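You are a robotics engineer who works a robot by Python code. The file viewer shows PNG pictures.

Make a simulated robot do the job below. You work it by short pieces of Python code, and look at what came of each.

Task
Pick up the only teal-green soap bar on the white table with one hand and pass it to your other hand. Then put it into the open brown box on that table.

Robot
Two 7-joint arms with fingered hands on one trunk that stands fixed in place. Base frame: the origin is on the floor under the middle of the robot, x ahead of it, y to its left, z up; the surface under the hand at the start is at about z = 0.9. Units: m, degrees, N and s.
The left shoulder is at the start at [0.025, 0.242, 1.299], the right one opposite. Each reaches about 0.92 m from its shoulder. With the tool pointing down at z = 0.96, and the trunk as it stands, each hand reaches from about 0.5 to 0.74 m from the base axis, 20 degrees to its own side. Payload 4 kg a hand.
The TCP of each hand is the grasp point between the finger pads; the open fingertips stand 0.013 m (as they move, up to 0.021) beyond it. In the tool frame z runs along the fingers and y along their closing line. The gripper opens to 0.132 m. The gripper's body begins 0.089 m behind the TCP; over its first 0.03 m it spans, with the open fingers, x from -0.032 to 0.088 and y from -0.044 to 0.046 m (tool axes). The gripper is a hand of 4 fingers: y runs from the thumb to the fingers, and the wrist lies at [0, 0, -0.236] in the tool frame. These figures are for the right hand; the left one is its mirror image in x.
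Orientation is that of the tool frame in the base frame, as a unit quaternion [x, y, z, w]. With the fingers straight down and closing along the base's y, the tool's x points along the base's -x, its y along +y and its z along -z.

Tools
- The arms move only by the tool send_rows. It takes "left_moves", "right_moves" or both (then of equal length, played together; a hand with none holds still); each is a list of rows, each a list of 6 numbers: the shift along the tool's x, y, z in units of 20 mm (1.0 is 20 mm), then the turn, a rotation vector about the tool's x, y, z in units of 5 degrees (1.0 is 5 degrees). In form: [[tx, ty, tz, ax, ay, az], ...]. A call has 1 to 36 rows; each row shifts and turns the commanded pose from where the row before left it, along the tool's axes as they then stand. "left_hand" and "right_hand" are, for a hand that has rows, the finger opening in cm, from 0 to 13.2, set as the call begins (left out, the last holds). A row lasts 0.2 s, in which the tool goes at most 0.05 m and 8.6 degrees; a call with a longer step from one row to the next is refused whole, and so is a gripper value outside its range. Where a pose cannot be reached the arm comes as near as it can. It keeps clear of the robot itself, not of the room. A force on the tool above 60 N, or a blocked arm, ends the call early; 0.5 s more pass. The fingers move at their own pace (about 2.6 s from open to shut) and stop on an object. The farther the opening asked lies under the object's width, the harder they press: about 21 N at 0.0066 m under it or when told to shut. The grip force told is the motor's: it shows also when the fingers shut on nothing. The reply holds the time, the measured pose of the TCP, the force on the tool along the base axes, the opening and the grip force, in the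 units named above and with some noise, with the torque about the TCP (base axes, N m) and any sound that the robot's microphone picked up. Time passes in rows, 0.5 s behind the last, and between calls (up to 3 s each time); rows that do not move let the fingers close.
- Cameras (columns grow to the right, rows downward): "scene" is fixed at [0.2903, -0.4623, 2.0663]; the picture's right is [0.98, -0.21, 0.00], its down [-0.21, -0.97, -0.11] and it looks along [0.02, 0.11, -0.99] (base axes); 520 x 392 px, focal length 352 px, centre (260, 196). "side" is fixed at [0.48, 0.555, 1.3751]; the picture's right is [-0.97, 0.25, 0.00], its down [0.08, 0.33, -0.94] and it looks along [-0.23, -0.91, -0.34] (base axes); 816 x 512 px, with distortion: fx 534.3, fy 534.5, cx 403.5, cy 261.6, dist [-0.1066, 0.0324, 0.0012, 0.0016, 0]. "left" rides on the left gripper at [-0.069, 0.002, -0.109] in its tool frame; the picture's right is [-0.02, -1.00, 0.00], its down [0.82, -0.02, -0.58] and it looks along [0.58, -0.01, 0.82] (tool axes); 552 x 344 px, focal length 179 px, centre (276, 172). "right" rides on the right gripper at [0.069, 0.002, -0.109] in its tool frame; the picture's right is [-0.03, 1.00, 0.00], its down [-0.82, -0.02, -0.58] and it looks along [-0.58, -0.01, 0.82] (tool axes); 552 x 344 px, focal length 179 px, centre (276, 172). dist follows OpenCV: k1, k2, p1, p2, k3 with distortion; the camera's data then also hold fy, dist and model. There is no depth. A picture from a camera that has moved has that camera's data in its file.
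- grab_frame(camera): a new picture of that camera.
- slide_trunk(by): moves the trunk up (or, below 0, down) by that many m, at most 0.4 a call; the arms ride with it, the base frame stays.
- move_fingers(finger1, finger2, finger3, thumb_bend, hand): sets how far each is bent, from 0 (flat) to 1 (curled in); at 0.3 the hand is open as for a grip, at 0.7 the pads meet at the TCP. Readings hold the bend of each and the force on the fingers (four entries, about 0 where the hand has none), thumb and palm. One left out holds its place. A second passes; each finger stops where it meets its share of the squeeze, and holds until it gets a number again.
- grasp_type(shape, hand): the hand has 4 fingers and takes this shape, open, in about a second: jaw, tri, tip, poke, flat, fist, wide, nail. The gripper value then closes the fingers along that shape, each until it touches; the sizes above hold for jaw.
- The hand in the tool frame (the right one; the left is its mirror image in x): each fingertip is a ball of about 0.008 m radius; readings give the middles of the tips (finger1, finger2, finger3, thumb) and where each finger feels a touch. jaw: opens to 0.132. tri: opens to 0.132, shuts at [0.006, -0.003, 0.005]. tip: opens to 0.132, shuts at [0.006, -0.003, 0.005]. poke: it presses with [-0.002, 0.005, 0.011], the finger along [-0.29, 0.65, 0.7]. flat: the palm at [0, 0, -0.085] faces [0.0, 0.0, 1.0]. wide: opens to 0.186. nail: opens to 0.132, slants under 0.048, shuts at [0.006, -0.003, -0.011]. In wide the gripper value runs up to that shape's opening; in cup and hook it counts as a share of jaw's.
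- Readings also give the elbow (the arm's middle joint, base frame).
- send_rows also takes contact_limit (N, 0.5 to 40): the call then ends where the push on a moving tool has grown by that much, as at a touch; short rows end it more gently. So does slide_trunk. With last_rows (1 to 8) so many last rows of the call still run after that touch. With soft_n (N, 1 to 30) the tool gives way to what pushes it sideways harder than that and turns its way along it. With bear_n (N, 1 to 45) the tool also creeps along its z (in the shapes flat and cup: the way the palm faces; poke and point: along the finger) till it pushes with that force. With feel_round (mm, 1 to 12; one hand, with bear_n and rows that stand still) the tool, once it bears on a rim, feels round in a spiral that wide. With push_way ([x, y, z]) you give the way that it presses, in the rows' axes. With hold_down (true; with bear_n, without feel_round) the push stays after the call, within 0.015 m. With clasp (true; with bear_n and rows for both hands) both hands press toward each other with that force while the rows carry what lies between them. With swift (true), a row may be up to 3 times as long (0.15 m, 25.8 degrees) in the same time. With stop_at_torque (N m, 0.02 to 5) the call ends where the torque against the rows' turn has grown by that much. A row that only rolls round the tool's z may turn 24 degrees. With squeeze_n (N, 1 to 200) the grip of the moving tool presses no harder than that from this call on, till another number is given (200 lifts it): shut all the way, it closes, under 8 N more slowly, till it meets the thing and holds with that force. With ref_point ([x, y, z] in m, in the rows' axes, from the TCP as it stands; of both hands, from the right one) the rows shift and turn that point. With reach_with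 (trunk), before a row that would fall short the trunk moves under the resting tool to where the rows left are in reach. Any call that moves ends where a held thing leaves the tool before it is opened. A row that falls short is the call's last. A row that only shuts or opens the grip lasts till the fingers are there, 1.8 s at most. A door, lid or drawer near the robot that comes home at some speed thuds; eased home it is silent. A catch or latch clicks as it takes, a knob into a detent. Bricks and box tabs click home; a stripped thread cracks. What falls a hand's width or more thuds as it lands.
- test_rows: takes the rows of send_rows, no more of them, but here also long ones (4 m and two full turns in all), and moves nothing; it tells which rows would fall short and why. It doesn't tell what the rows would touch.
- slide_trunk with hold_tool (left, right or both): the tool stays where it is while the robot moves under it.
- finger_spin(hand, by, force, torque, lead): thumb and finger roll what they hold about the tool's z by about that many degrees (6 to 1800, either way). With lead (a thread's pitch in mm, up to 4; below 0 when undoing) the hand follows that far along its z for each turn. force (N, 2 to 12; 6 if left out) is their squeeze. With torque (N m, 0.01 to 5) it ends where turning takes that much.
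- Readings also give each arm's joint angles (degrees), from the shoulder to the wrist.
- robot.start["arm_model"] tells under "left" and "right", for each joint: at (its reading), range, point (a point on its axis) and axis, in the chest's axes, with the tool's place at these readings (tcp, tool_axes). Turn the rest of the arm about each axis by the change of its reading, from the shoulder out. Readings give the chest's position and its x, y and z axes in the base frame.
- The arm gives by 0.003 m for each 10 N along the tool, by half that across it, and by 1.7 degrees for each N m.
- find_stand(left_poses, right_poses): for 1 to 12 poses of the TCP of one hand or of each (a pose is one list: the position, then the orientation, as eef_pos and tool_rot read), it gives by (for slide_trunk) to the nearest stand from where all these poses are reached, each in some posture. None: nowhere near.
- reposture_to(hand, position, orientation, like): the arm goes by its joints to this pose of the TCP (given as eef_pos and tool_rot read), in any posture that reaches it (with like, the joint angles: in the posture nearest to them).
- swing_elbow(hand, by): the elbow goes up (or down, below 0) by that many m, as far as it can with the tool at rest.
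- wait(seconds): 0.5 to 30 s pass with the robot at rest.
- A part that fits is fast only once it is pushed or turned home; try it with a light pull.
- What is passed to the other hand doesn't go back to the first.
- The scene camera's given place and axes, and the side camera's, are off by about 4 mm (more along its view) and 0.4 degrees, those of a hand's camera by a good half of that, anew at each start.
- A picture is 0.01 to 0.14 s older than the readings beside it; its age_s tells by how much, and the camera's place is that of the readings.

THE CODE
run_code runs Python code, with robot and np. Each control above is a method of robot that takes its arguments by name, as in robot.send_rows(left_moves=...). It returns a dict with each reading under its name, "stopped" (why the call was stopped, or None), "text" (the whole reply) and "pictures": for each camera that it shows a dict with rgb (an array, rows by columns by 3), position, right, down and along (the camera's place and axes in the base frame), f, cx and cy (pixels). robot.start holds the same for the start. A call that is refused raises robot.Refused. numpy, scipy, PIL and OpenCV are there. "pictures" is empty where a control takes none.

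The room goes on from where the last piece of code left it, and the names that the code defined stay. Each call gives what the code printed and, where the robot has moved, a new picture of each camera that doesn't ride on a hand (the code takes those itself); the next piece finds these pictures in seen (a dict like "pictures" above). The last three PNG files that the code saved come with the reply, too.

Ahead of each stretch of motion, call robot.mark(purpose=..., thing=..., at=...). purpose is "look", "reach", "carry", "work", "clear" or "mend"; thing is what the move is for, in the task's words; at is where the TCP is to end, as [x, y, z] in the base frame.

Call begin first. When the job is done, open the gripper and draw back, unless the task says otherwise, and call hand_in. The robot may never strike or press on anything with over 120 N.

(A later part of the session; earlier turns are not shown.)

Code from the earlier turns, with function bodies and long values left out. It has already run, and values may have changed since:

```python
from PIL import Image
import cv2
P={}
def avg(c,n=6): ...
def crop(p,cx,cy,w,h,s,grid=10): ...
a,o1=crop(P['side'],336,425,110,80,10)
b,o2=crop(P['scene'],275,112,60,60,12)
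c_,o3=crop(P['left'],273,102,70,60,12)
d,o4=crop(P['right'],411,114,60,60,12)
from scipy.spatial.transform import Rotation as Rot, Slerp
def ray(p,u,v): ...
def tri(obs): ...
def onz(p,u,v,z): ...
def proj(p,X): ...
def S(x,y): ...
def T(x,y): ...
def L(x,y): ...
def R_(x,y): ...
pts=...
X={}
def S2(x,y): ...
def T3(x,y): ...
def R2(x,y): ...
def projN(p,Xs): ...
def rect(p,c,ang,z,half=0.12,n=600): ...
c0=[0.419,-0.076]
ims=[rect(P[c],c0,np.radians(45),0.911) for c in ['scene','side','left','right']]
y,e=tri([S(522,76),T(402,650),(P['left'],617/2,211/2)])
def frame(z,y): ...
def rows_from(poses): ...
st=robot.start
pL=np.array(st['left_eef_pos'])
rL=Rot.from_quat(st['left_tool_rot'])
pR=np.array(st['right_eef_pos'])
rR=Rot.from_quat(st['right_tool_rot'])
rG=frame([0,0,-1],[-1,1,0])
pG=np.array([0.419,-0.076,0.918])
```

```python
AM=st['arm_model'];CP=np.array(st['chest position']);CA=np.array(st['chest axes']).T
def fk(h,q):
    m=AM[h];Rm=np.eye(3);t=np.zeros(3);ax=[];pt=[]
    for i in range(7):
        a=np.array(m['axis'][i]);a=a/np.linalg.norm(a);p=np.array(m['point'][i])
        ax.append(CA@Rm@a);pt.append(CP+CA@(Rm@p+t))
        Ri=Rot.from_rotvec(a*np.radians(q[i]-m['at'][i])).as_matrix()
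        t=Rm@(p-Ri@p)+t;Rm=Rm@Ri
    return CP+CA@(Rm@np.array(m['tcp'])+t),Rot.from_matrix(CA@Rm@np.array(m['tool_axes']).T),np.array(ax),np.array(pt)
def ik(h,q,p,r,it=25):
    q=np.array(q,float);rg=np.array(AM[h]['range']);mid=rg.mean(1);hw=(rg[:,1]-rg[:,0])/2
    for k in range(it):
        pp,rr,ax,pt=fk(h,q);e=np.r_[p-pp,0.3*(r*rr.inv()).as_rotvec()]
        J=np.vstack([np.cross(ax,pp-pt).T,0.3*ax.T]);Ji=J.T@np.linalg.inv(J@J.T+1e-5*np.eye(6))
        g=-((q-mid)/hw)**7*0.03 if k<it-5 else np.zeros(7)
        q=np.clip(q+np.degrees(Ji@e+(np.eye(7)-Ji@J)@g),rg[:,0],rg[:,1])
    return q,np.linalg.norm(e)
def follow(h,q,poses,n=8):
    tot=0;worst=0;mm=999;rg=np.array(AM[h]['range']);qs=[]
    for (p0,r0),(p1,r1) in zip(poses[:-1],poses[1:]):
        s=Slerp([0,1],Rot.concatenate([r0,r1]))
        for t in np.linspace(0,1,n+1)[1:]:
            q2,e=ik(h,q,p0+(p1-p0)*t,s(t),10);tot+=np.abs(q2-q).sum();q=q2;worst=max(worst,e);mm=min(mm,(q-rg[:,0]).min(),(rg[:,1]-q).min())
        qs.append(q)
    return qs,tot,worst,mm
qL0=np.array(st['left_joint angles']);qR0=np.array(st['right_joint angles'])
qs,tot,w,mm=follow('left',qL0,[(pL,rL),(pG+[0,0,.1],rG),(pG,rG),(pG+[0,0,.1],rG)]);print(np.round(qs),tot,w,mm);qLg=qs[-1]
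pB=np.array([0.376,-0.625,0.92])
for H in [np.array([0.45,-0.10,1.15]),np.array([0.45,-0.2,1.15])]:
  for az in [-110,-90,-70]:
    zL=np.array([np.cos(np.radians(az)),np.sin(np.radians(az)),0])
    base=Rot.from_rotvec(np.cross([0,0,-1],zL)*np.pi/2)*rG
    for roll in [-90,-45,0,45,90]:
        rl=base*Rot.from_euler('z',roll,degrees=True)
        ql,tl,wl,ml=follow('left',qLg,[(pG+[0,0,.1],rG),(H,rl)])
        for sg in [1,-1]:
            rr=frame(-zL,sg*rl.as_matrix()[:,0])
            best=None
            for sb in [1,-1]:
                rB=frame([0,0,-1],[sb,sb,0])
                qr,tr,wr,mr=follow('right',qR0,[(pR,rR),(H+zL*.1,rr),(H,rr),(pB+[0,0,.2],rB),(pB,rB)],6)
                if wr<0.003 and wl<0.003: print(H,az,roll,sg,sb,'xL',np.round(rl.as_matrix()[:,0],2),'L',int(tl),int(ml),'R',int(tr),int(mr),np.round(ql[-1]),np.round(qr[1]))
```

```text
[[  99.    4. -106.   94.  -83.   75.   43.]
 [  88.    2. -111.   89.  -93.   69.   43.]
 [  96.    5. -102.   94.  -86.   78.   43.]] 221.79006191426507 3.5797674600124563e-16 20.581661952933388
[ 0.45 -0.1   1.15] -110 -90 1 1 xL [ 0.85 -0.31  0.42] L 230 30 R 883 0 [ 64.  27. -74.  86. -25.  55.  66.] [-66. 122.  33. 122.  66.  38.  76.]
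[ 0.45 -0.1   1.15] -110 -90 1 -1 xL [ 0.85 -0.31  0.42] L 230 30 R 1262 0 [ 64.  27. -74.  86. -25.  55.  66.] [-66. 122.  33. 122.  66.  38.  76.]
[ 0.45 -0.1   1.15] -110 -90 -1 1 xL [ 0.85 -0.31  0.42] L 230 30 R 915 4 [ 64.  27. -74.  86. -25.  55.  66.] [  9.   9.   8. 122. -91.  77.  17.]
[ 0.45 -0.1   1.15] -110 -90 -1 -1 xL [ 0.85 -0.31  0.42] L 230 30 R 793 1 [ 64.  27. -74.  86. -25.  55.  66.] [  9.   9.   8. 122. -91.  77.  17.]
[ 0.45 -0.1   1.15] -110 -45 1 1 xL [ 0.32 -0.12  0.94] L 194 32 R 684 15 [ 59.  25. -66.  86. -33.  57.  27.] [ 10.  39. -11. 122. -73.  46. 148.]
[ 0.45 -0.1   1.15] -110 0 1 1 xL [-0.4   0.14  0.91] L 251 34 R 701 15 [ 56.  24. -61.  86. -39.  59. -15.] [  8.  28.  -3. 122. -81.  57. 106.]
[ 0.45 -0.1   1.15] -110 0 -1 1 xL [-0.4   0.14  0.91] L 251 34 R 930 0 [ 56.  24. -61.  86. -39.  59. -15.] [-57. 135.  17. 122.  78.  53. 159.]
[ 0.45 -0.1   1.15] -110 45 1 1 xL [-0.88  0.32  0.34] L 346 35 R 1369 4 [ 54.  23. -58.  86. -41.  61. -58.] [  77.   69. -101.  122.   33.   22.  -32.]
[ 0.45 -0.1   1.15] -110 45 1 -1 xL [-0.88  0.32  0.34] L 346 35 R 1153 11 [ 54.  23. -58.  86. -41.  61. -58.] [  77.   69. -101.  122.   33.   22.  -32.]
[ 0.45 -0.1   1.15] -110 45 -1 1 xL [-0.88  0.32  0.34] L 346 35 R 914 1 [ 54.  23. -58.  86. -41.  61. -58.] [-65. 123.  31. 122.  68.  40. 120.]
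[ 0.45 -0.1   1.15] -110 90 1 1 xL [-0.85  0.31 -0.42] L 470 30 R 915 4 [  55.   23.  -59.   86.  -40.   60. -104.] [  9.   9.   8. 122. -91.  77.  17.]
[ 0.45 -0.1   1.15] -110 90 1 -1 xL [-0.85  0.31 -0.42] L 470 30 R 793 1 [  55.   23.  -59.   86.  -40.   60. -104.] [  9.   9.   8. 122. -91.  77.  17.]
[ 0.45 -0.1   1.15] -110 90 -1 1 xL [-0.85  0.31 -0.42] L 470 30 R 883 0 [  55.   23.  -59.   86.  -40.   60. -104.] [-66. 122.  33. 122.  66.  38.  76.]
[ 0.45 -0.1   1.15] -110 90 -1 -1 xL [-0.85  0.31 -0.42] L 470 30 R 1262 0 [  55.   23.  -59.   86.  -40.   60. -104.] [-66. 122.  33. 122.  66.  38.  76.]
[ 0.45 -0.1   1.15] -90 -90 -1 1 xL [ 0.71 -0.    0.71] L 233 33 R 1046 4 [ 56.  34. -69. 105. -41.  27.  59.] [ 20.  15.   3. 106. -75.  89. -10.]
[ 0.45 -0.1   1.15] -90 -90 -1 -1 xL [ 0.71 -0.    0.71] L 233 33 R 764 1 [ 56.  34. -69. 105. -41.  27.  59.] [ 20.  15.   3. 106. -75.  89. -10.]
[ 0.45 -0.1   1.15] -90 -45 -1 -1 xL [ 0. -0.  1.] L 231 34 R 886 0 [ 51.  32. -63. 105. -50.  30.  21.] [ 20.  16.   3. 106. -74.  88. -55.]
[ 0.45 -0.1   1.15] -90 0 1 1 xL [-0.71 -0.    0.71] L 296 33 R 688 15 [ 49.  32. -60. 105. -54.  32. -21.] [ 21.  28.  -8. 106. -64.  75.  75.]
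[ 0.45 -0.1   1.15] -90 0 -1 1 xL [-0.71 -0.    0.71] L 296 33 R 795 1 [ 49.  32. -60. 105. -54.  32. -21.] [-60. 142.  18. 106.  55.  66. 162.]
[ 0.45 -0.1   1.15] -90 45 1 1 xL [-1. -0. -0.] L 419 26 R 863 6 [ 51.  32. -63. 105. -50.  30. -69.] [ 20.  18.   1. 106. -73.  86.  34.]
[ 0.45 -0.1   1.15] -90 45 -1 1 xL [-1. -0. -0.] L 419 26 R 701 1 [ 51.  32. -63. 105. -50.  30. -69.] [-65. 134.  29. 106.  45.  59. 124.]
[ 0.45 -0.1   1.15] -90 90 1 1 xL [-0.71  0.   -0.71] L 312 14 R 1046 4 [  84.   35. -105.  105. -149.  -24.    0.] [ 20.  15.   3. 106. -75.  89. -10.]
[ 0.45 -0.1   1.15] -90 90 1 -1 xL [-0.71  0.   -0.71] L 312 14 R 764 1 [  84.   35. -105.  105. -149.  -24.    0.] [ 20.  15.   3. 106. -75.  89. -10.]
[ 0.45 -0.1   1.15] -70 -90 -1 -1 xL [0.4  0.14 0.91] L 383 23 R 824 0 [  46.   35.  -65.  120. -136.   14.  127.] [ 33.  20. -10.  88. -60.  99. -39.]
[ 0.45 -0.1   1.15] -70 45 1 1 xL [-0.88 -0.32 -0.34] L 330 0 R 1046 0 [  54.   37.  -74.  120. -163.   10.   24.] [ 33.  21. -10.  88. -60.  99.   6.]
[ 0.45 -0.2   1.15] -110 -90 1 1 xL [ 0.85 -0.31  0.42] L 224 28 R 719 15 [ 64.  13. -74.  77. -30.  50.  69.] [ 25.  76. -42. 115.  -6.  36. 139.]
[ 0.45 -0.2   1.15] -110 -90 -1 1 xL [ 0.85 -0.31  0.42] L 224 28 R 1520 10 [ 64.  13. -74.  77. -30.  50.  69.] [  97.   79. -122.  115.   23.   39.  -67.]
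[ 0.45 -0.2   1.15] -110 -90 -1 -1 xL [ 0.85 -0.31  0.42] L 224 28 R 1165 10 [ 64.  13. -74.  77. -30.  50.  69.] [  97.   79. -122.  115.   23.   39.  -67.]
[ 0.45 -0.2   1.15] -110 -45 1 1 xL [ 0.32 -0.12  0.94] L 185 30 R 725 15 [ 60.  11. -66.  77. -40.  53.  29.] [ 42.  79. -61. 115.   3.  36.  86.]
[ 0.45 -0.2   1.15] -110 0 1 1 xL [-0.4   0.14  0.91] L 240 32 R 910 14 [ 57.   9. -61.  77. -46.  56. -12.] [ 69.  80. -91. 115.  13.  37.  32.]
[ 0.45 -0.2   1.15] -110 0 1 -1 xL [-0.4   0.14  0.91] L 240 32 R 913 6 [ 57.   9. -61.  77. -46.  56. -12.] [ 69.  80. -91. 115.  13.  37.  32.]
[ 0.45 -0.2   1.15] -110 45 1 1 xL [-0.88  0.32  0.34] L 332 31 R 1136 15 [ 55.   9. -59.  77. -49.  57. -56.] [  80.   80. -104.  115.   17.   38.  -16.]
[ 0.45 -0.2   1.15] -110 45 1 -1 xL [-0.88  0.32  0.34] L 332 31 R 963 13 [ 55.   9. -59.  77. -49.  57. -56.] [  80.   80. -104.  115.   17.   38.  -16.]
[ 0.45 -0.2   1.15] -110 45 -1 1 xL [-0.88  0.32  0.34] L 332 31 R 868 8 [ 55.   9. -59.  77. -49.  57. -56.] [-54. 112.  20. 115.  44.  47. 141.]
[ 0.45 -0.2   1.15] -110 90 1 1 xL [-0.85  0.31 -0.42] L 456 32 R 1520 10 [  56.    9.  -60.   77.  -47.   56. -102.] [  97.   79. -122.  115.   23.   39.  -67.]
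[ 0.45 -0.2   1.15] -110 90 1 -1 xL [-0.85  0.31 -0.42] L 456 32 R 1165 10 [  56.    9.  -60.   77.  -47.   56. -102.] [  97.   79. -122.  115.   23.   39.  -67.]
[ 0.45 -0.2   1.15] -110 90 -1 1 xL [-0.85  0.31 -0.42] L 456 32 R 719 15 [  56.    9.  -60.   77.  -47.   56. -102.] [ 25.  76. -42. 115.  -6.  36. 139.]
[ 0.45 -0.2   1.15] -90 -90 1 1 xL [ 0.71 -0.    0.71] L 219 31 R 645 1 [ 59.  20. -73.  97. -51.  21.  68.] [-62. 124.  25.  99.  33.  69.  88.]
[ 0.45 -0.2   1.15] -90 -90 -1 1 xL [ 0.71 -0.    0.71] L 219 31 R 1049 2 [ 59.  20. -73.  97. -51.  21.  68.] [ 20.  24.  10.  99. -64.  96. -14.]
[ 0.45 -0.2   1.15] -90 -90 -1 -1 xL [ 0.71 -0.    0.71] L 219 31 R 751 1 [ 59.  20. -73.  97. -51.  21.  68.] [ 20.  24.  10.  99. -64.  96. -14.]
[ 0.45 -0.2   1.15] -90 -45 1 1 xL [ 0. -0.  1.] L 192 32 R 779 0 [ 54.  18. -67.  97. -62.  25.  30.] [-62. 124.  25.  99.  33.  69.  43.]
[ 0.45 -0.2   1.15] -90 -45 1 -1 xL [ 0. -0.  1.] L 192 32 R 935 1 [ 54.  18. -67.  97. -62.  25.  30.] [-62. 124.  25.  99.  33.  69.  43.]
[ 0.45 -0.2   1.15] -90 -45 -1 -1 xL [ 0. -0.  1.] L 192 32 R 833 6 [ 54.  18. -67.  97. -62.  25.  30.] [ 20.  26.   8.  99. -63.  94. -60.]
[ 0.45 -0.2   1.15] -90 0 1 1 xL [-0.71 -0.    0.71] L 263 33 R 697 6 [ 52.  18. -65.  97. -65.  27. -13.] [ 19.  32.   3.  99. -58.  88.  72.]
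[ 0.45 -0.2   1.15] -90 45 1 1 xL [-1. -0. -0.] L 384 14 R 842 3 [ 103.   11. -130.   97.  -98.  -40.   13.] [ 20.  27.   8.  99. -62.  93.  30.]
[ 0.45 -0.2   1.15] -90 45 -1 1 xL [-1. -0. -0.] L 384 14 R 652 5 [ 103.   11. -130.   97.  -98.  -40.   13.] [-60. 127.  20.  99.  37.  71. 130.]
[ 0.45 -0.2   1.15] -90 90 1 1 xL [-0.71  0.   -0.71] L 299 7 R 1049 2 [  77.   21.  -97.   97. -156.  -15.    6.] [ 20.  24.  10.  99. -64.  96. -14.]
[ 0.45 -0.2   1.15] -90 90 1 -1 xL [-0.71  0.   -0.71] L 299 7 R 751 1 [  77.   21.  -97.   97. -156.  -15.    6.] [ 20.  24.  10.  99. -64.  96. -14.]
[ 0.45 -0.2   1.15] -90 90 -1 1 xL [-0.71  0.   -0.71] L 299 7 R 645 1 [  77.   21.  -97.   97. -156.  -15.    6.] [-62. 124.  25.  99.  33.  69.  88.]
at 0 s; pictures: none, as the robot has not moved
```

```python
print('walls',onz(*T3(200,580),0),onz(*T3(825,1030),0),'table far edge',onz(*T3(1440,265),.897),onz(*T3(980,1020),.897))
for H in [np.array([0.50,-0.15,1.15]),np.array([0.48,-0.13,1.2])]:
  for az in [-115,-100]:
    zL=np.array([np.cos(np.radians(az)),np.sin(np.radians(az)),0])
    for phi in [0,30,90]:
        s=np.cross([0,0,1],zL) # horizontal, away from the robot
        xL=np.cos(np.radians(phi))*np.array([0,0,1])-np.sin(np.radians(phi))*s
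        rl=frame(zL,np.cross(zL,xL)); rr=frame(-zL,np.sin(np.radians(0))*s+xL)
        rB=frame([0,0,-1],[1,1,0])
        Lp=[(pL,rL),(pG+[0,0,.1],rG),(pG,rG),(pG+[0,0,.1],rG),(H,rl),(H,rl),(H-zL*.1,rl),(H-zL*.1,rl),(H-zL*.1,rl)]
        Rp=[(pR,rR)]*4+[(H+zL*.1,rr),(H+zL*.013,rr),(H+zL*.013,rr),(pB+[0,0,.2],rB),(pB,rB)]
        t=robot.test_rows(left_moves=rows_from(Lp),right_moves=rows_from(Rp))['text']
        print(H,az,phi,round(np.degrees((rR.inv()*rr).magnitude())),round(np.degrees((rB.inv()*rr).magnitude())),round(np.degrees((rG.inv()*rl).magnitude())),t.split('left fingertips')[0][:500])
```

```text
walls [-0.7757  0.0107  0.    ] [ 0.2454 -1.0782  0.    ] table far edge [ 1.1375 -0.1309  0.897 ] [ 0.4286 -0.8352  0.897 ]
[ 0.5  -0.15  1.15] -115 0 93 92 92 every row is in reach

[ 0.5  -0.15  1.15] -115 30 90 100 90 every row is in reach

[ 0.5  -0.15  1.15] -115 90 107 132 109 every row is in reach

[ 0.5  -0.15  1.15] -100 0 90 95 95 every row is in reach

[ 0.5  -0.15  1.15] -100 30 92 107 90 every row is in reach

[ 0.5  -0.15  1.15] -100 90 114 142 102 every row is in reach

[ 0.48 -0.13  1.2 ] -115 0 93 92 92 every row is in reach

[ 0.48 -0.13  1.2 ] -115 30 90 100 90 every row is in reach

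[ 0.48 -0.13  1.2 ] -115 90 107 132 109 every row is in reach

[ 0.48 -0.13  1.2 ] -100 0 90 95 95 every row is in reach

[ 0.48 -0.13  1.2 ] -100 30 92 107 90 every row is in reach

[ 0.48 -0.13  1.2 ] -100 90 114 142 102 every row is in reach
at 0 s; pictures: scene, side
```

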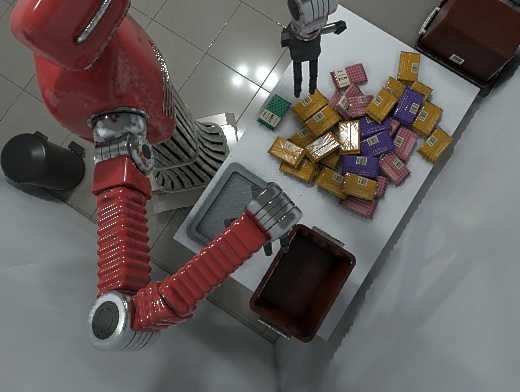

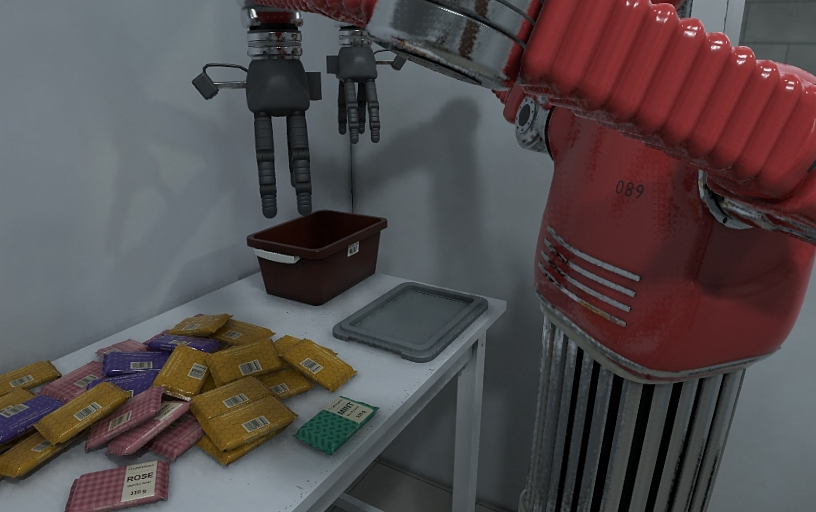

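```python
def ease(t): return t*t*(3-2*t)
def seg(p0,r0,p1,r1,n,via=None,rt=(0,1),ez=ease):
    s=Slerp([0,1],Rot.concatenate([r0,r1]));out=[]
    ctrl=[np.array(p0,float)]+[np.array(v,float) for v in (via or [])]+[np.array(p1,float)]
    for t in np.linspace(0,1,n+1):
        u=ez(t);c=list(ctrl)
        while len(c)>1:c=[a*(1-u)+b*u for a,b in zip(c[:-1],c[1:])]
        w=np.clip((t-rt[0])/(rt[1]-rt[0]),0,1)
        out.append((c[0],s(float(np.clip(ez(w),0,1)))))
    return out
def chk(rows):
    a=np.array(rows);print('rows',len(a),'max step',np.linalg.norm(a[:,:3],axis=1).max()*.02,'max turn',np.linalg.norm(a[:,3:],axis=1).max()*5)
def pose(r,h): return np.array(r[h+'_eef_pos']),Rot.from_quat(r[h+'_tool_rot'])
def show(r,hs=('left','right')):
    print('t',r['time_s'],'stopped',r['stopped'])
    for h in hs:
        for k in ['eef_pos','tool_rot','contact_force','moment','width','grip_force','finger forces','fingertips','joint angles','elbow']: print(' ',h,k,r[h+'_'+k])
    print([l for l in r['text'].split('\n') if not l.startswith(('left_','right_','time_s'))])
e1=np.array([1,1,0])/2**.5;e2=np.array([-1,1,0])/2**.5
pPre=np.array([0.4195,-0.0765,0.985])-0.009*e1
rows=rows_from(seg(pL,rL,pPre,rG,11,via=[pPre+[0,0,.1]],rt=(0,.9)));chk(rows)
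robot.mark(purpose='reach',thing='teal-green soap bar',at=[float(v) for v in [pPre[0],pPre[1],0.92]])
r=robot.send_rows(left_moves=rows,left_hand=8.6);show(r,['left'])
print(pPre,rG.as_quat())
Pl=avg('left',4);Ps=avg('side',4)
Image.fromarray(Pl['rgb']).resize((1656,1032),Image.BICUBIC).save('a.png')
```

```text
rows 11 max step 0.03666891329754739 max turn 6.72152621284841
t 3.4 stopped None
  left eef_pos [0.414, -0.0826, 0.9887]
  left tool_rot [-0.383, 0.924, 0.003, -0.001]
  left contact_force [-0.1, 0.0, -1.1]
  left moment [0.01, 0.02, 0.01]
  left width 0.0853
  left grip_force 0.0
  left finger forces [0.0, 0.0, 0.0, 0.0, 0.1, 0.0]
  left fingertips [[-0.018, 0.0513, 0.006], [0.018, 0.0509, 0.0059], [0.0181, -0.0514, 0.0053], [-0.0182, -0.0514, 0.005]]
  left joint angles [95.0, 2.9, -106.2, 93.3, -86.9, 74.1, 44.5]
  left elbow [0.3792, 0.2306, 1.3154]
["left joints allow a turn about the tool's z of: [210.0, -130.0]", 'trunk travel left (down, up): [-0.525, 0.23]', 'chest position: [0.0059, 0.0002, 1.2983]', 'chest axes: [[0.9998, 0.0001, -0.0208], [-0.0001, 1.0, 0.0001], [0.0208, -0.0001, 0.9998]]']
[ 0.4131 -0.0829  0.985 ] [-0.3827  0.9239  0.      0.    ]
at 3 s; pictures: scene, side, a.png
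```

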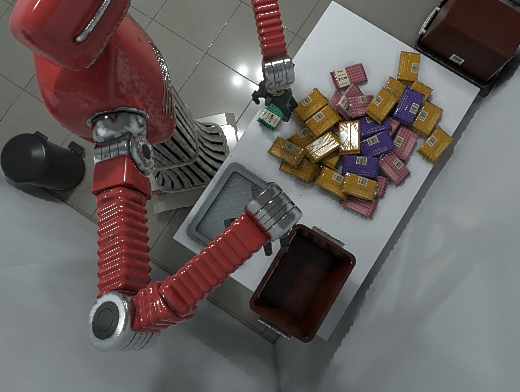

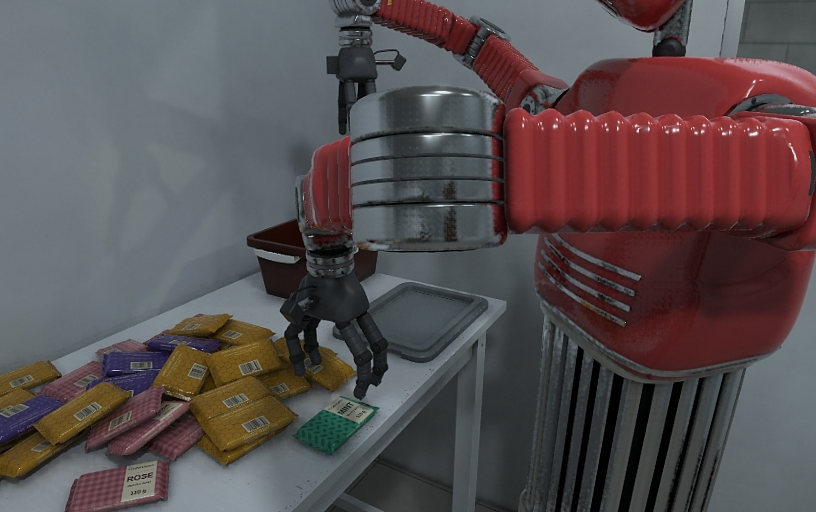

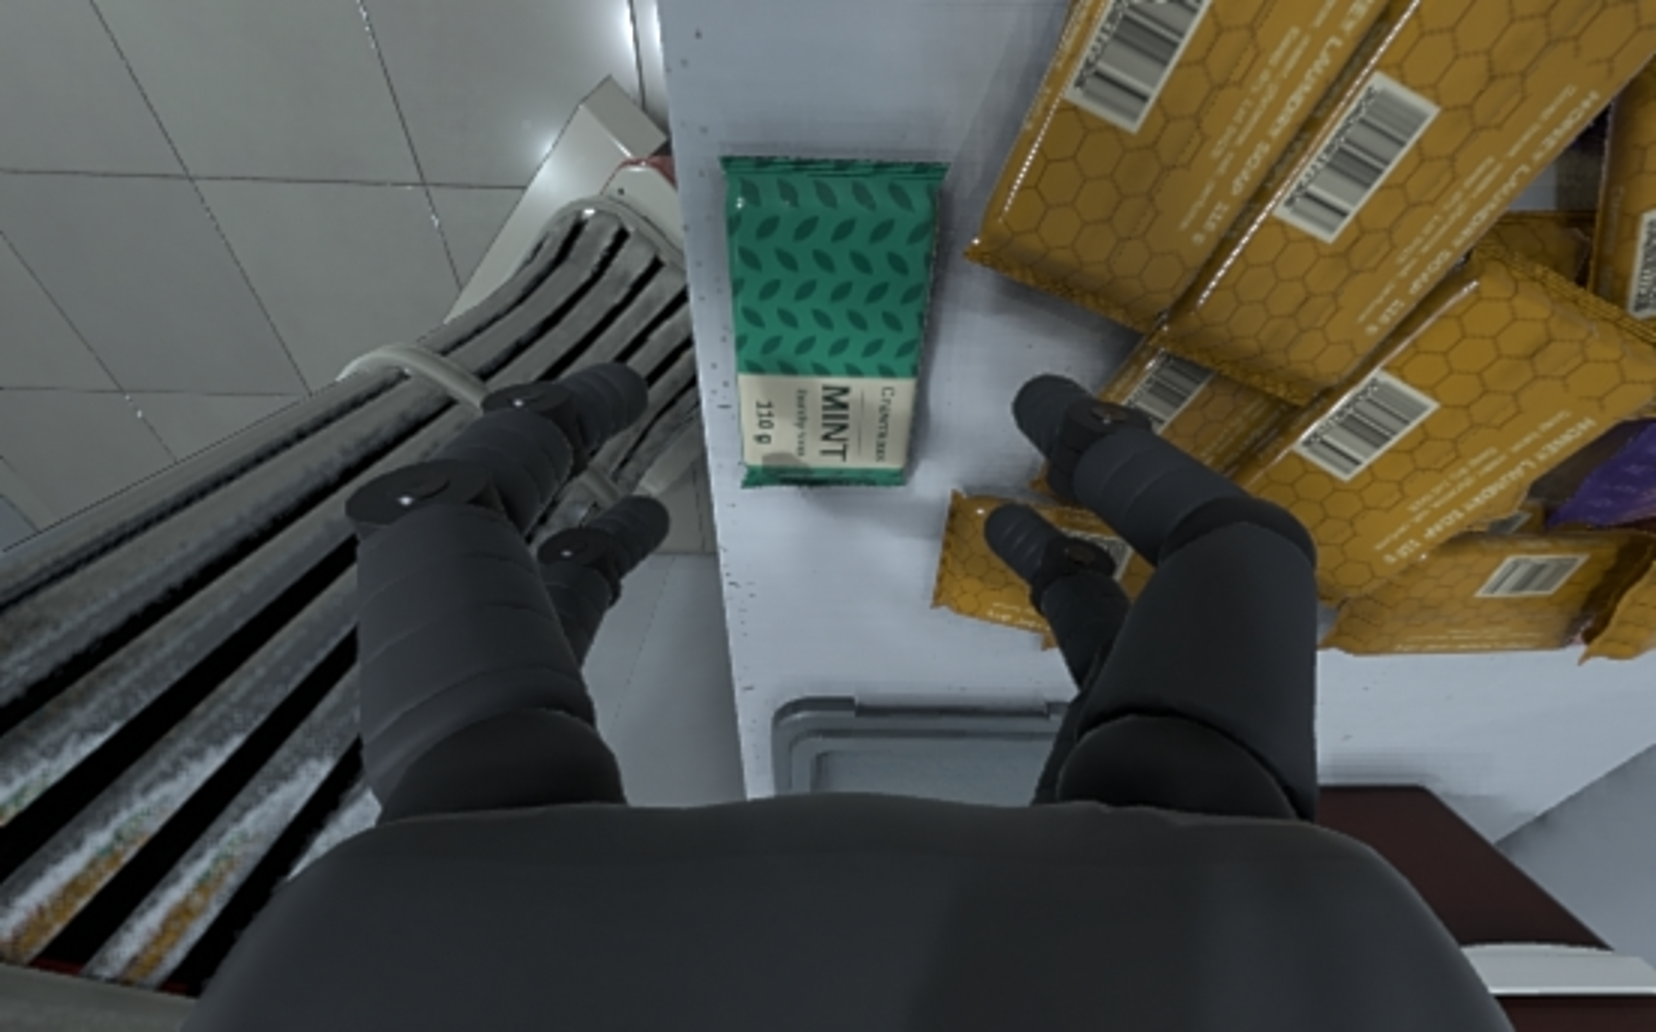

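```python
def L3(x,y):return (Pl,x/3,y/3)
new={'A near edge, pattern end':L3(720,156),'B far, pattern end':L3(950,163),'C near edge, label end':L3(741,487),'D far, label end':L3(907,486),'label1':L3(738,374),'label2':L3(917,378),'label3':L3(746,464),'label4':L3(905,469)}
pl,rl_=pose(r,'left')
for k in new:
    o=pts[k]
    a,e=tri([new[k],o[0],o[2]]+o[3:]); b,eb=tri([new[k],o[0]])
    print(k,a,e,b,eb,'tool',rl_.inv().apply(a-pl))
y,e=tri([S(178,306),L(1172,108),L3(964,257)]);print('yellow',y,e,rl_.inv().apply(y-pl))
y,e=tri([S(522,76),L3(953,491)]);print('yellow2',y,e,rl_.inv().apply(y-pl))
for t in r['left_fingertips']:
    Xw=pl+rl_.apply(t);print(proj(Pl,Xw)*3,proj(Ps,Xw))
a,_=crop(Ps,335,370,170,180,6);Image.fromarray(a).save('a.png')
ims=[rect(p,pl,np.radians(45),z) for z in (0.911,0.895) for p in (Pl,Ps)]
Image.fromarray(np.vstack([np.hstack(ims[:2]),np.hstack(ims[2:])])).save('b.png')
```

```text
A near edge, pattern end [ 0.4335 -0.0134  0.9013] [0.0016, 0.0021, 0.0016, 0.0012] [ 0.4334 -0.013   0.9025] [0.0018, 0.0018] tool [-0.0627  0.0346  0.0876]
B far, pattern end [ 0.4825 -0.0613  0.9069] [0.0011, 0.0017, 0.0005] [ 0.4823 -0.0611  0.9072] [0.0014, 0.0014] tool [-0.0635 -0.0339  0.0816]
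C near edge, label end [ 0.3526 -0.0945  0.9058] [0.0008, 0.0027, 0.0027, 0.0006] [ 0.3518 -0.094   0.907 ] [0.0016, 0.0016] tool [0.0519 0.0346 0.0831]
D far, label end [ 0.4017 -0.1436  0.9022] [0.0009, 0.0024, 0.0017, 0.0034] [ 0.4035 -0.1409  0.9064] [0.0004, 0.0004] tool [ 0.0518 -0.0349  0.0863]
label1 [ 0.3906 -0.0603  0.9107] [0.0005, 0.0039, 0.002, 0.0017] [ 0.3885 -0.0605  0.9095] [0.002, 0.002] tool [0.0008 0.0318 0.0782]
label2 [ 0.4346 -0.1059  0.9094] [0.0017, 0.0028, 0.0015, 0.0005] [ 0.4342 -0.1053  0.9106] [0.0022, 0.0022] tool [ 0.002  -0.0315  0.0791]
label3 [ 0.3636 -0.0876  0.9083] [0.0006, 0.0025, 0.0017, 0.0008] [ 0.3629 -0.0873  0.9092] [0.0015, 0.0015] tool [0.0392 0.0316 0.0806]
label4 [ 0.4085 -0.1319  0.91  ] [0.0009, 0.0032, 0.0027, 0.0004] [ 0.4073 -0.1325  0.9099] [0.0021, 0.0021] tool [ 0.0388 -0.0315  0.0785]
yellow [ 0.4704 -0.0805  0.9238] [0.0018, 0.0012, 0.0007] [-0.0413 -0.0388  0.0646]
yellow2 [ 0.413  -0.1603  0.9007] [0.002, 0.002] [ 0.0557 -0.0547  0.0877]
[603.4526 408.8387] [358.4867 390.6833]
[634.1732 535.3593] [373.5476 377.7482]
[1017.6398  543.7688] [314.7928 357.9498]
[1054.3187  419.5898] [298.1956 368.9761]
at 3 s; pictures: a.png, b.png
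```

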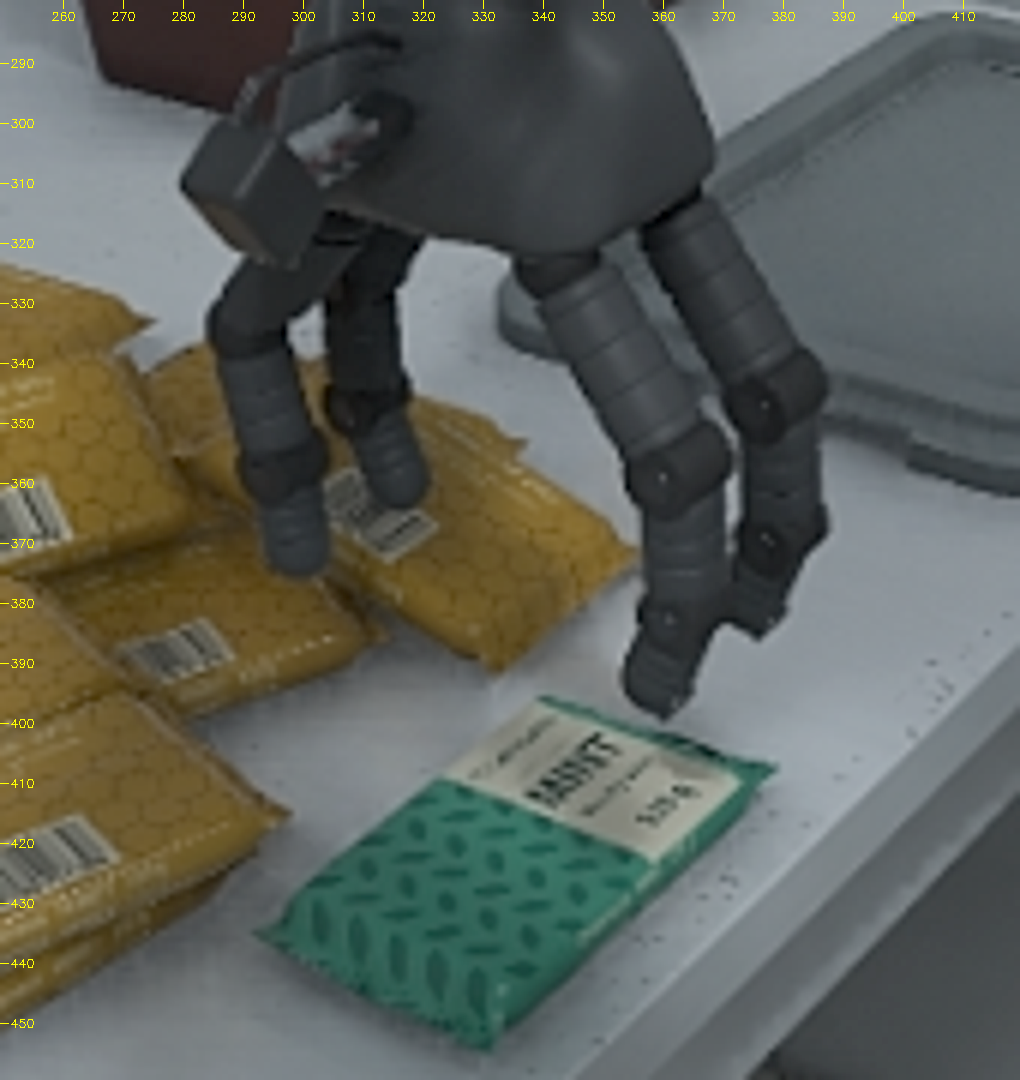

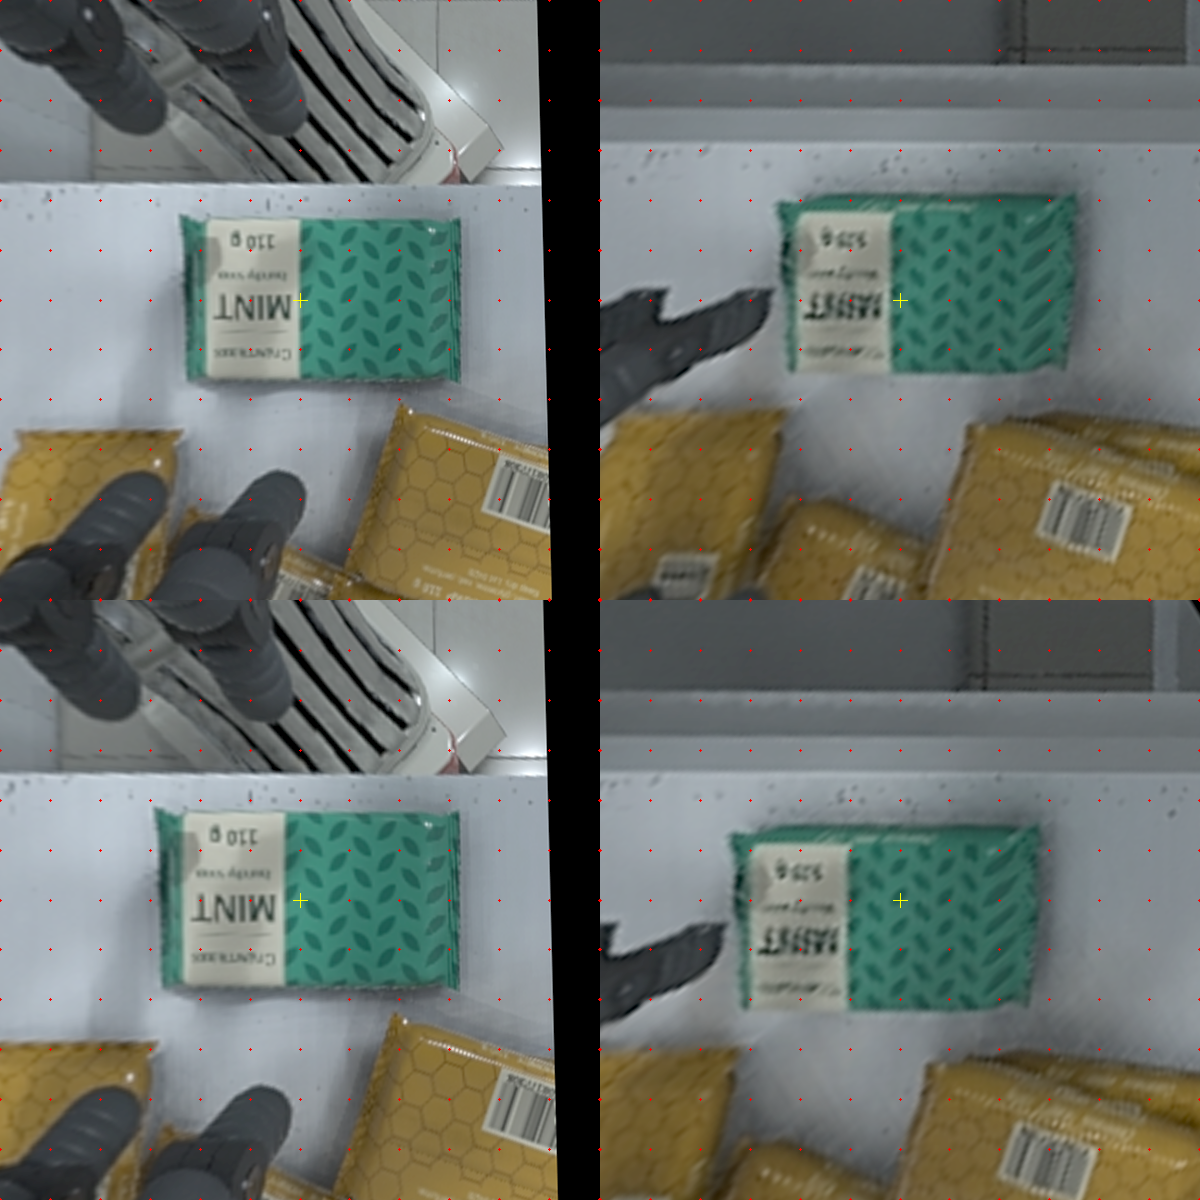

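```python
robot.mark(purpose='reach',thing='teal-green soap bar',at=[0.414,-0.083,0.909])
p1=np.array([pl[0],pl[1],0.918])
rows=rows_from(seg(pl,rl_,p1,rG,5));chk(rows)
r=robot.send_rows(left_moves=rows);print(r['left_eef_pos'],r['left_contact_force'],r['stopped'])
if r['stopped'] is None and abs(r['left_contact_force'][2])<3:
    dz=r['left_eef_pos'][2]-0.9085
    r=robot.send_rows(left_moves=[[0,0,dz/3/.02,0,0,0]]*3,contact_limit=3)
show(r,['left'])
Pl2=avg('left',3);Ps2=avg('side',3)
Image.fromarray(Pl2['rgb']).resize((1656,1032),Image.BICUBIC).save('a.png')
a,_=crop(Ps2,335,410,150,120,8);Image.fromarray(a).save('b.png')
```

```text
rows 5 max step 0.020927199999999927 max turn 0.10756128966735873
[0.4135, -0.0827, 0.9166] [-0.8, -0.9, 0.3] None
t 6.0 stopped stopped in row 3 (left hand): the force on the tool changed by as much as was asked; the commanded pose now lies on the row's line, as far along as the tool got
  left eef_pos [0.4127, -0.0828, 0.9135]
  left tool_rot [-0.383, 0.924, -0.004, 0.003]
  left contact_force [0.6, 0.7, 2.4]
  left moment [-0.11, -0.05, 0.03]
  left width 0.0853
  left grip_force 0.1
  left finger forces [0.0, 0.1, 2.1, 0.0, 0.0, 0.0]
  left fingertips [[-0.018, 0.0513, 0.006], [0.018, 0.0509, 0.0059], [0.0181, -0.0518, 0.0049], [-0.0182, -0.0514, 0.005]]
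  left joint angles [88.3, 1.2, -111.1, 89.8, -93.5, 68.7, 44.9]
  left elbow [0.3763, 0.2217, 1.2707]
["left joints allow a turn about the tool's z of: [210.0, -130.0]", 'trunk travel left (down, up): [-0.526, 0.23]', 'chest position: [0.0057, 0.0004, 1.2983]', 'chest axes: [[0.9998, 0.0001, -0.0207], [-0.0001, 1.0, -0.0001], [0.0207, 0.0001, 0.9998]]', "stopped in row 3 (left hand): the force on the tool changed by as much as was asked; the commanded pose now lies on the row's line, as far along as the tool got"]
at 6 s; pictures: scene, side, a.png, b.png
```

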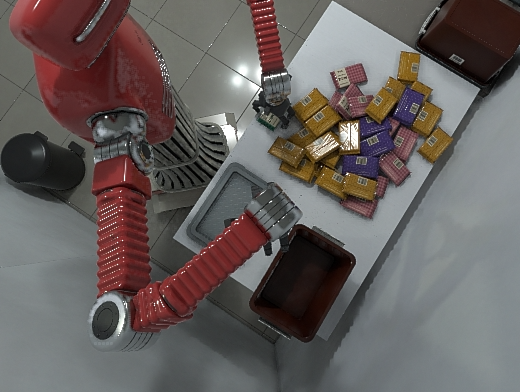

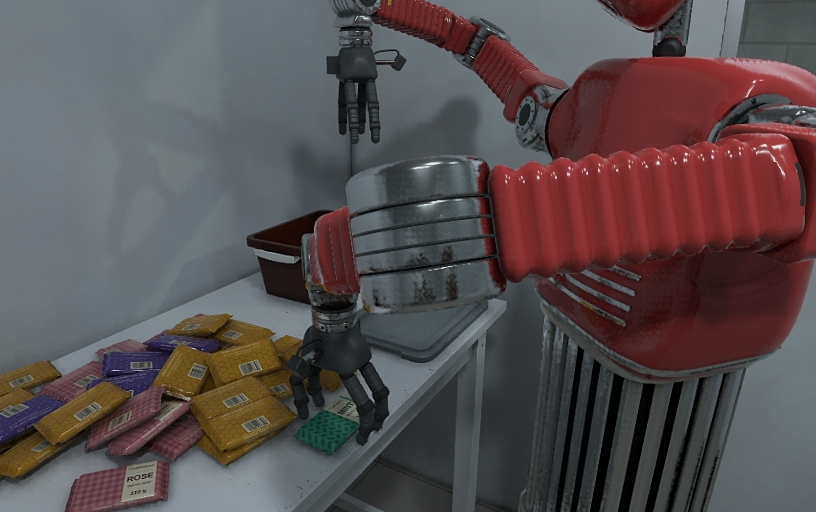

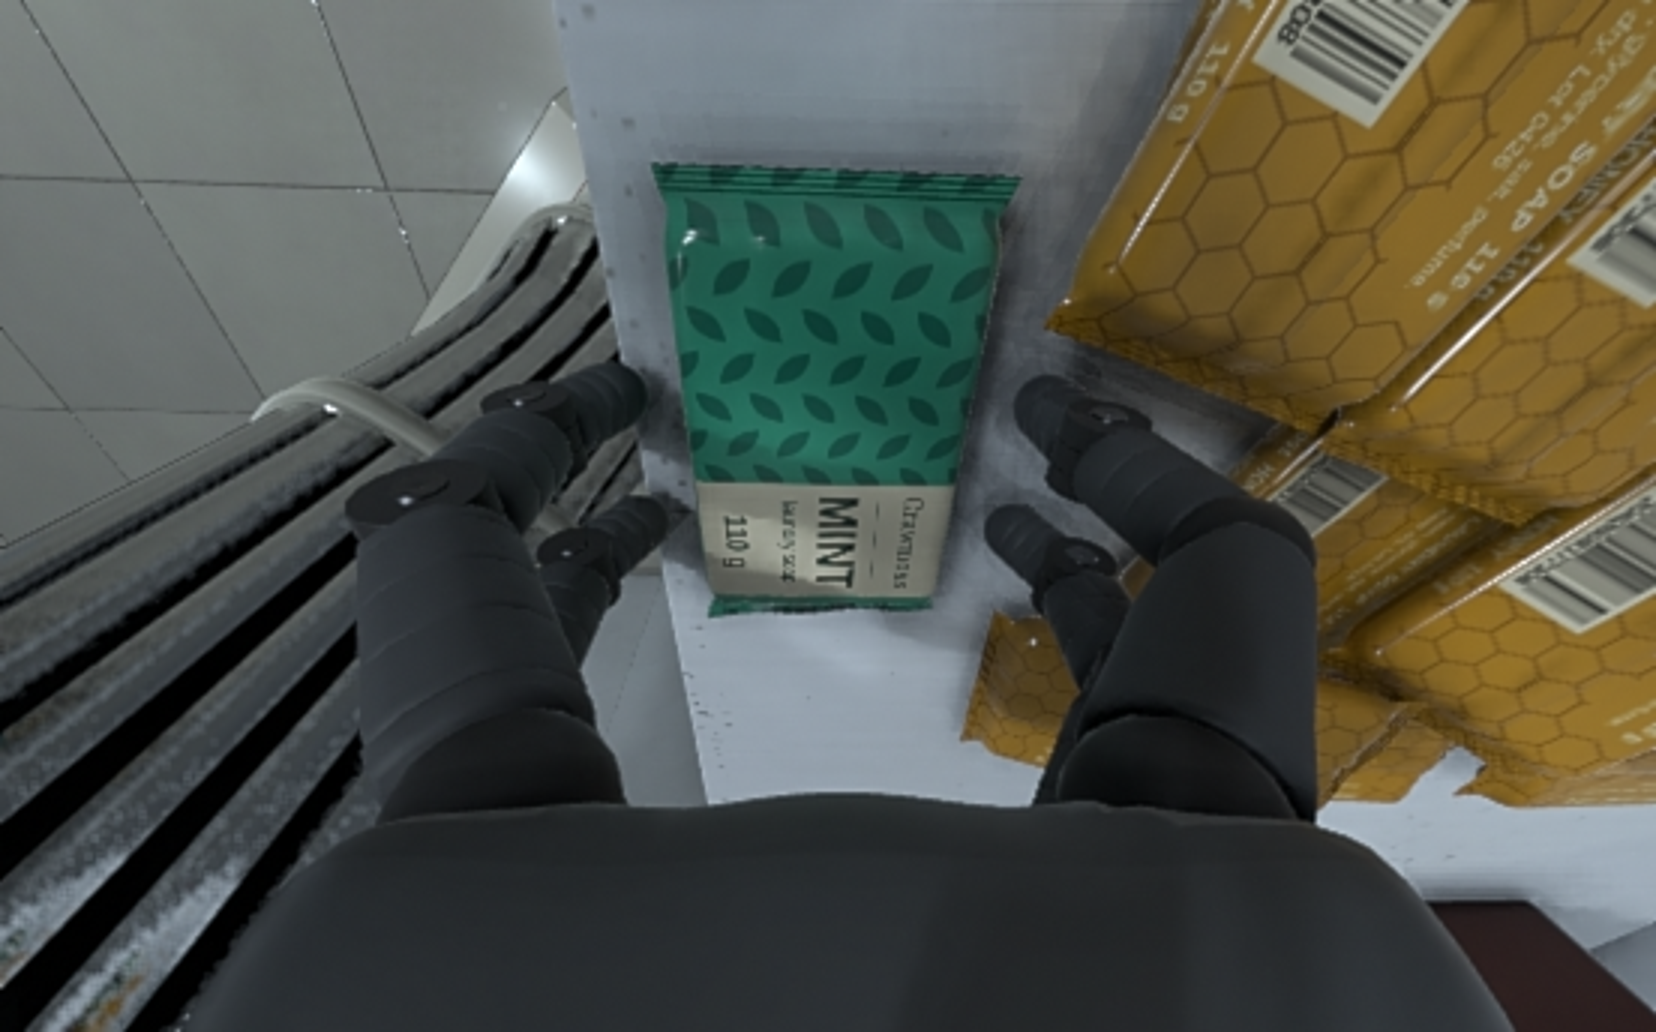

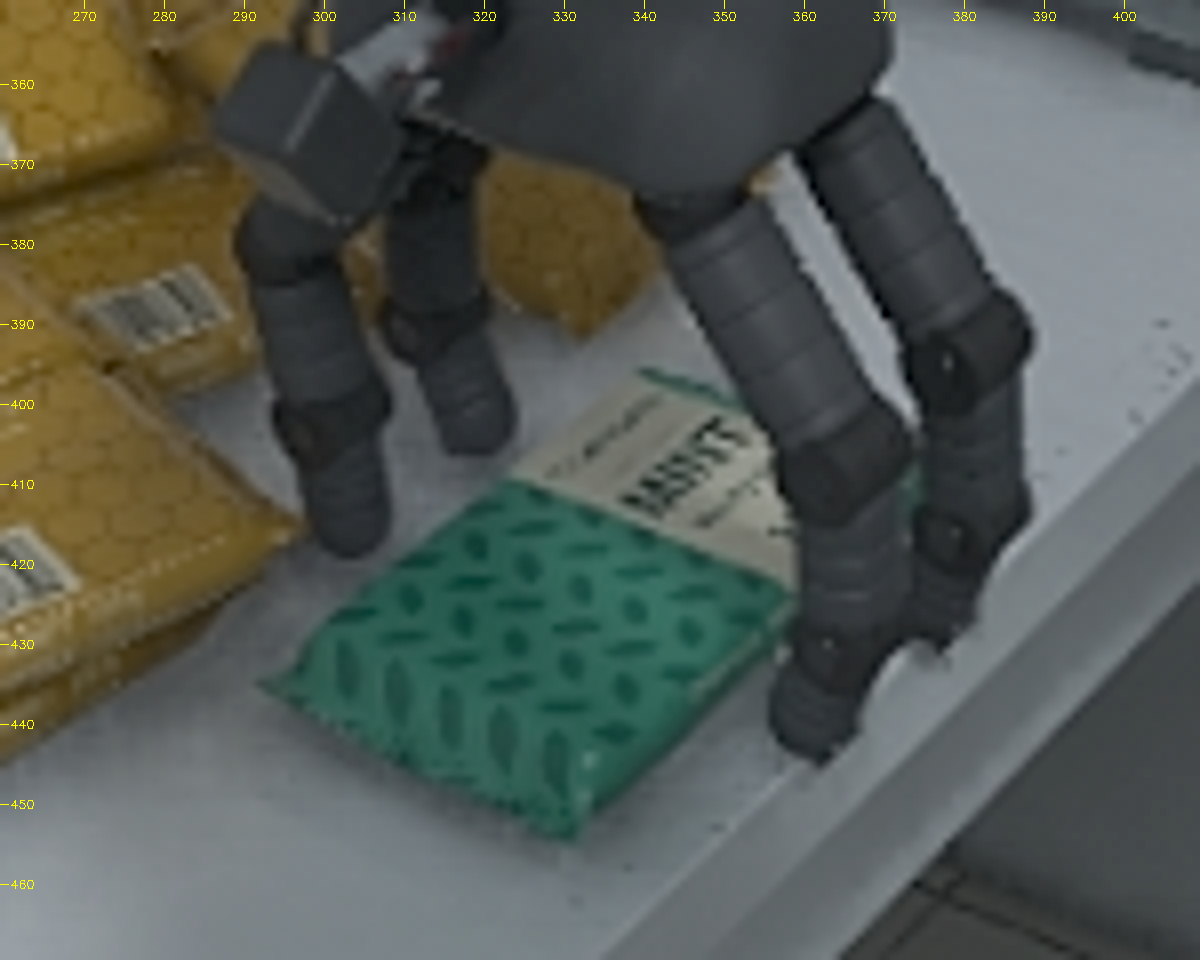

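```python
print(r['text'])
def L4(x,y):return (Pl2,x/3,y/3)
new2={'A near edge, pattern end':L4(651,163),'B far, pattern end':L4(1022,177),'C near edge, label end':L4(708,616),'D far, label end':L4(931,608),'label1':L4(696,482),'label2':L4(954,486),'label3':L4(712,594),'label4':L4(936,597)}
pl2,rl2=pose(r,'left')
for k in new2:
    a,e=tri([new[k],new2[k],pts[k][2]]);b,eb=tri([new2[k],pts[k][0]]);print(k,a,e,rl2.inv().apply(a-pl2),'| with side',b,rl2.inv().apply(b-pl2))
print('speck',tri([L3(706,130),L4(627,123)]),tri([L3(698,34),L4(588,10)]))
```

```text
time_s: 6.0
left_eef_pos: [0.4127, -0.0828, 0.9135]
left_tool_rot: [-0.383, 0.924, -0.004, 0.003]
left_contact_force: [0.6, 0.7, 2.4]
left_moment: [-0.11, -0.05, 0.03]
left_width: 0.0853
left_grip_force: 0.1
left_shape: jaw
left_bend: [0.44, 0.44, 0.44, 0.45]
left_finger forces: [0.0, 0.1, 2.1, 0.0, 0.0, 0.0]
left_fingertips: [[-0.018, 0.0513, 0.006], [0.018, 0.0509, 0.0059], [0.0181, -0.0518, 0.0049], [-0.0182, -0.0514, 0.005]]
left_touch: [-, -, [0.0199, -0.0543, 0.0138], -]
left_joint angles: [88.3, 1.2, -111.1, 89.8, -93.5, 68.7, 44.9]
left_elbow: [0.3763, 0.2217, 1.2707]
right_eef_pos: [0.3161, -0.4403, 1.2708]
right_tool_rot: [-0.001, 1.0, 0.0, 0.0]
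right_contact_force: [0.0, -0.1, -1.0]
right_moment: [0.04, 0.01, -0.03]
right_width: 0.1318
right_grip_force: 0.0
right_shape: jaw
right_bend: [0.3, 0.3, 0.3, 0.3]
right_finger forces: [0.1, 0.0, 0.0, 0.0, 0.0, 0.0]
right_fingertips: [[0.018, 0.0742, 0.0054], [-0.0174, 0.0741, 0.0051], [-0.0179, -0.0744, 0.0043], [0.0172, -0.0739, 0.0055]]
right_joint angles: [14.9, 110.3, 9.6, 117.2, -60.9, 101.0, 119.2]
right_elbow: [0.0234, -0.5722, 1.4312]
left joints allow a turn about the tool's z of: [210.0, -130.0]
trunk travel left (down, up): [-0.526, 0.23]
chest position: [0.0057, 0.0004, 1.2983]
chest axes: [[0.9998, 0.0001, -0.0207], [-0.0001, 1.0, -0.0001], [0.0207, 0.0001, 0.9998]]
stopped in row 3 (left hand): the force on the tool changed by as much as was asked; the commanded pose now lies on the row's line, as far along as the tool got
A near edge, pattern end [ 0.4344 -0.0131  0.8988] [0.0006, 0.0005, 0.0003] [-0.0646  0.0341  0.0145] | with side [ 0.433  -0.0138  0.9017] [-0.0632  0.0345  0.0116]
B far, pattern end [ 0.4831 -0.0614  0.9079] [0.0006, 0.0007, 0.0001] [-0.0649 -0.0346  0.0061] | with side [ 0.4818 -0.0619  0.9067] [-0.0636 -0.034   0.0073]
C near edge, label end [ 0.3551 -0.0937  0.9076] [0.0012, 0.0001, 0.0013] [0.0485 0.0331 0.0055] | with side [ 0.3508 -0.0963  0.905 ] [0.0533 0.0344 0.008 ]
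D far, label end [ 0.4027 -0.1428  0.902 ] [0.0004, 0.0006, 0.0006] [ 0.0496 -0.0352  0.0117] | with side [ 0.404  -0.1384  0.9074] [ 0.0455 -0.0331  0.0063]
label1 [ 0.3923 -0.0604  0.9121] [0.001, 0.0003, 0.001] [-0.0014  0.0303  0.0011] | with side [ 0.3875 -0.0625  0.9077] [0.0034 0.0322 0.0055]
label2 [ 0.4361 -0.1053  0.9105] [0.0003, 0.0005, 0.0002] [-0.0007 -0.0324  0.0033] | with side [ 0.4336 -0.1067  0.9093] [ 0.0022 -0.0316  0.0045]
label3 [ 0.3663 -0.0865  0.9118] [0.0006, 0.0003, 0.0004] [0.0354 0.0302 0.0013] | with side [ 0.3618 -0.0894  0.9078] [0.0406 0.0314 0.0053]
label4 [ 0.4106 -0.1313  0.9113] [0.0008, 0.0002, 0.001] [ 0.0358 -0.0328  0.0024] | with side [ 0.4059 -0.1385  0.9052] [ 0.0442 -0.0345  0.0085]
speck (array([ 0.436 , -0.0058,  0.8975]), [0.0006, 0.0006]) (array([0.4497, 0.003 , 0.9182]), [0.004, 0.004])
at 6 s; pictures: none, as the robot has not moved
```

```python
r=robot.send_rows(left_moves=[[0]*6]*3,left_hand=0,squeeze_n=14)
print('\n'.join(l for l in r['text'].split('\n') if not l.startswith('right')))
Pl3=avg('left',3);Ps3=avg('side',3)
Image.fromarray(Pl3['rgb']).resize((1656,1032),Image.BICUBIC).save('a.png')
a,_=crop(Ps3,335,410,150,120,8);Image.fromarray(a).save('b.png')
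```

```text
time_s: 8.3
left_eef_pos: [0.4129, -0.0828, 0.914]
left_tool_rot: [-0.383, 0.924, -0.004, 0.003]
left_contact_force: [-0.4, -0.4, 1.1]
left_mean force: [0.27, 0.13, 1.31]
left_moment: [0.0, 0.02, 0.03]
left_width: 0.0588
left_grip_force: 14.2
left_shape: jaw
left_bend: [0.45, 0.45, 0.56, 0.56]
left_finger forces: [7.0, 6.6, 6.4, 0.0, 6.5, 0.1]
left_fingertips: [[-0.0179, 0.0491, 0.0048], [0.0177, 0.0498, 0.0048], [0.0183, -0.031, 0.0046], [-0.0182, -0.0309, 0.0047]]
left_touch: [[-0.0177, 0.0444, 0.0066], [0.0177, 0.0437, 0.0066], [0.0186, -0.0259, 0.0064], [-0.0184, -0.0262, 0.0062]]
left_joint angles: [88.4, 1.3, -111.1, 89.8, -93.4, 68.7, 44.8]
left_elbow: [0.3794, 0.2204, 1.2731]
left joints allow a turn about the tool's z of: [210.0, -130.0]
trunk travel left (down, up): [-0.526, 0.23]
chest position: [0.0058, 0.0003, 1.2983]
chest axes: [[0.9998, 0.0, -0.0207], [0.0, 1.0, 0.0], [0.0207, 0.0, 0.9998]]
at 8 s; pictures: scene, side, a.png, b.png
```

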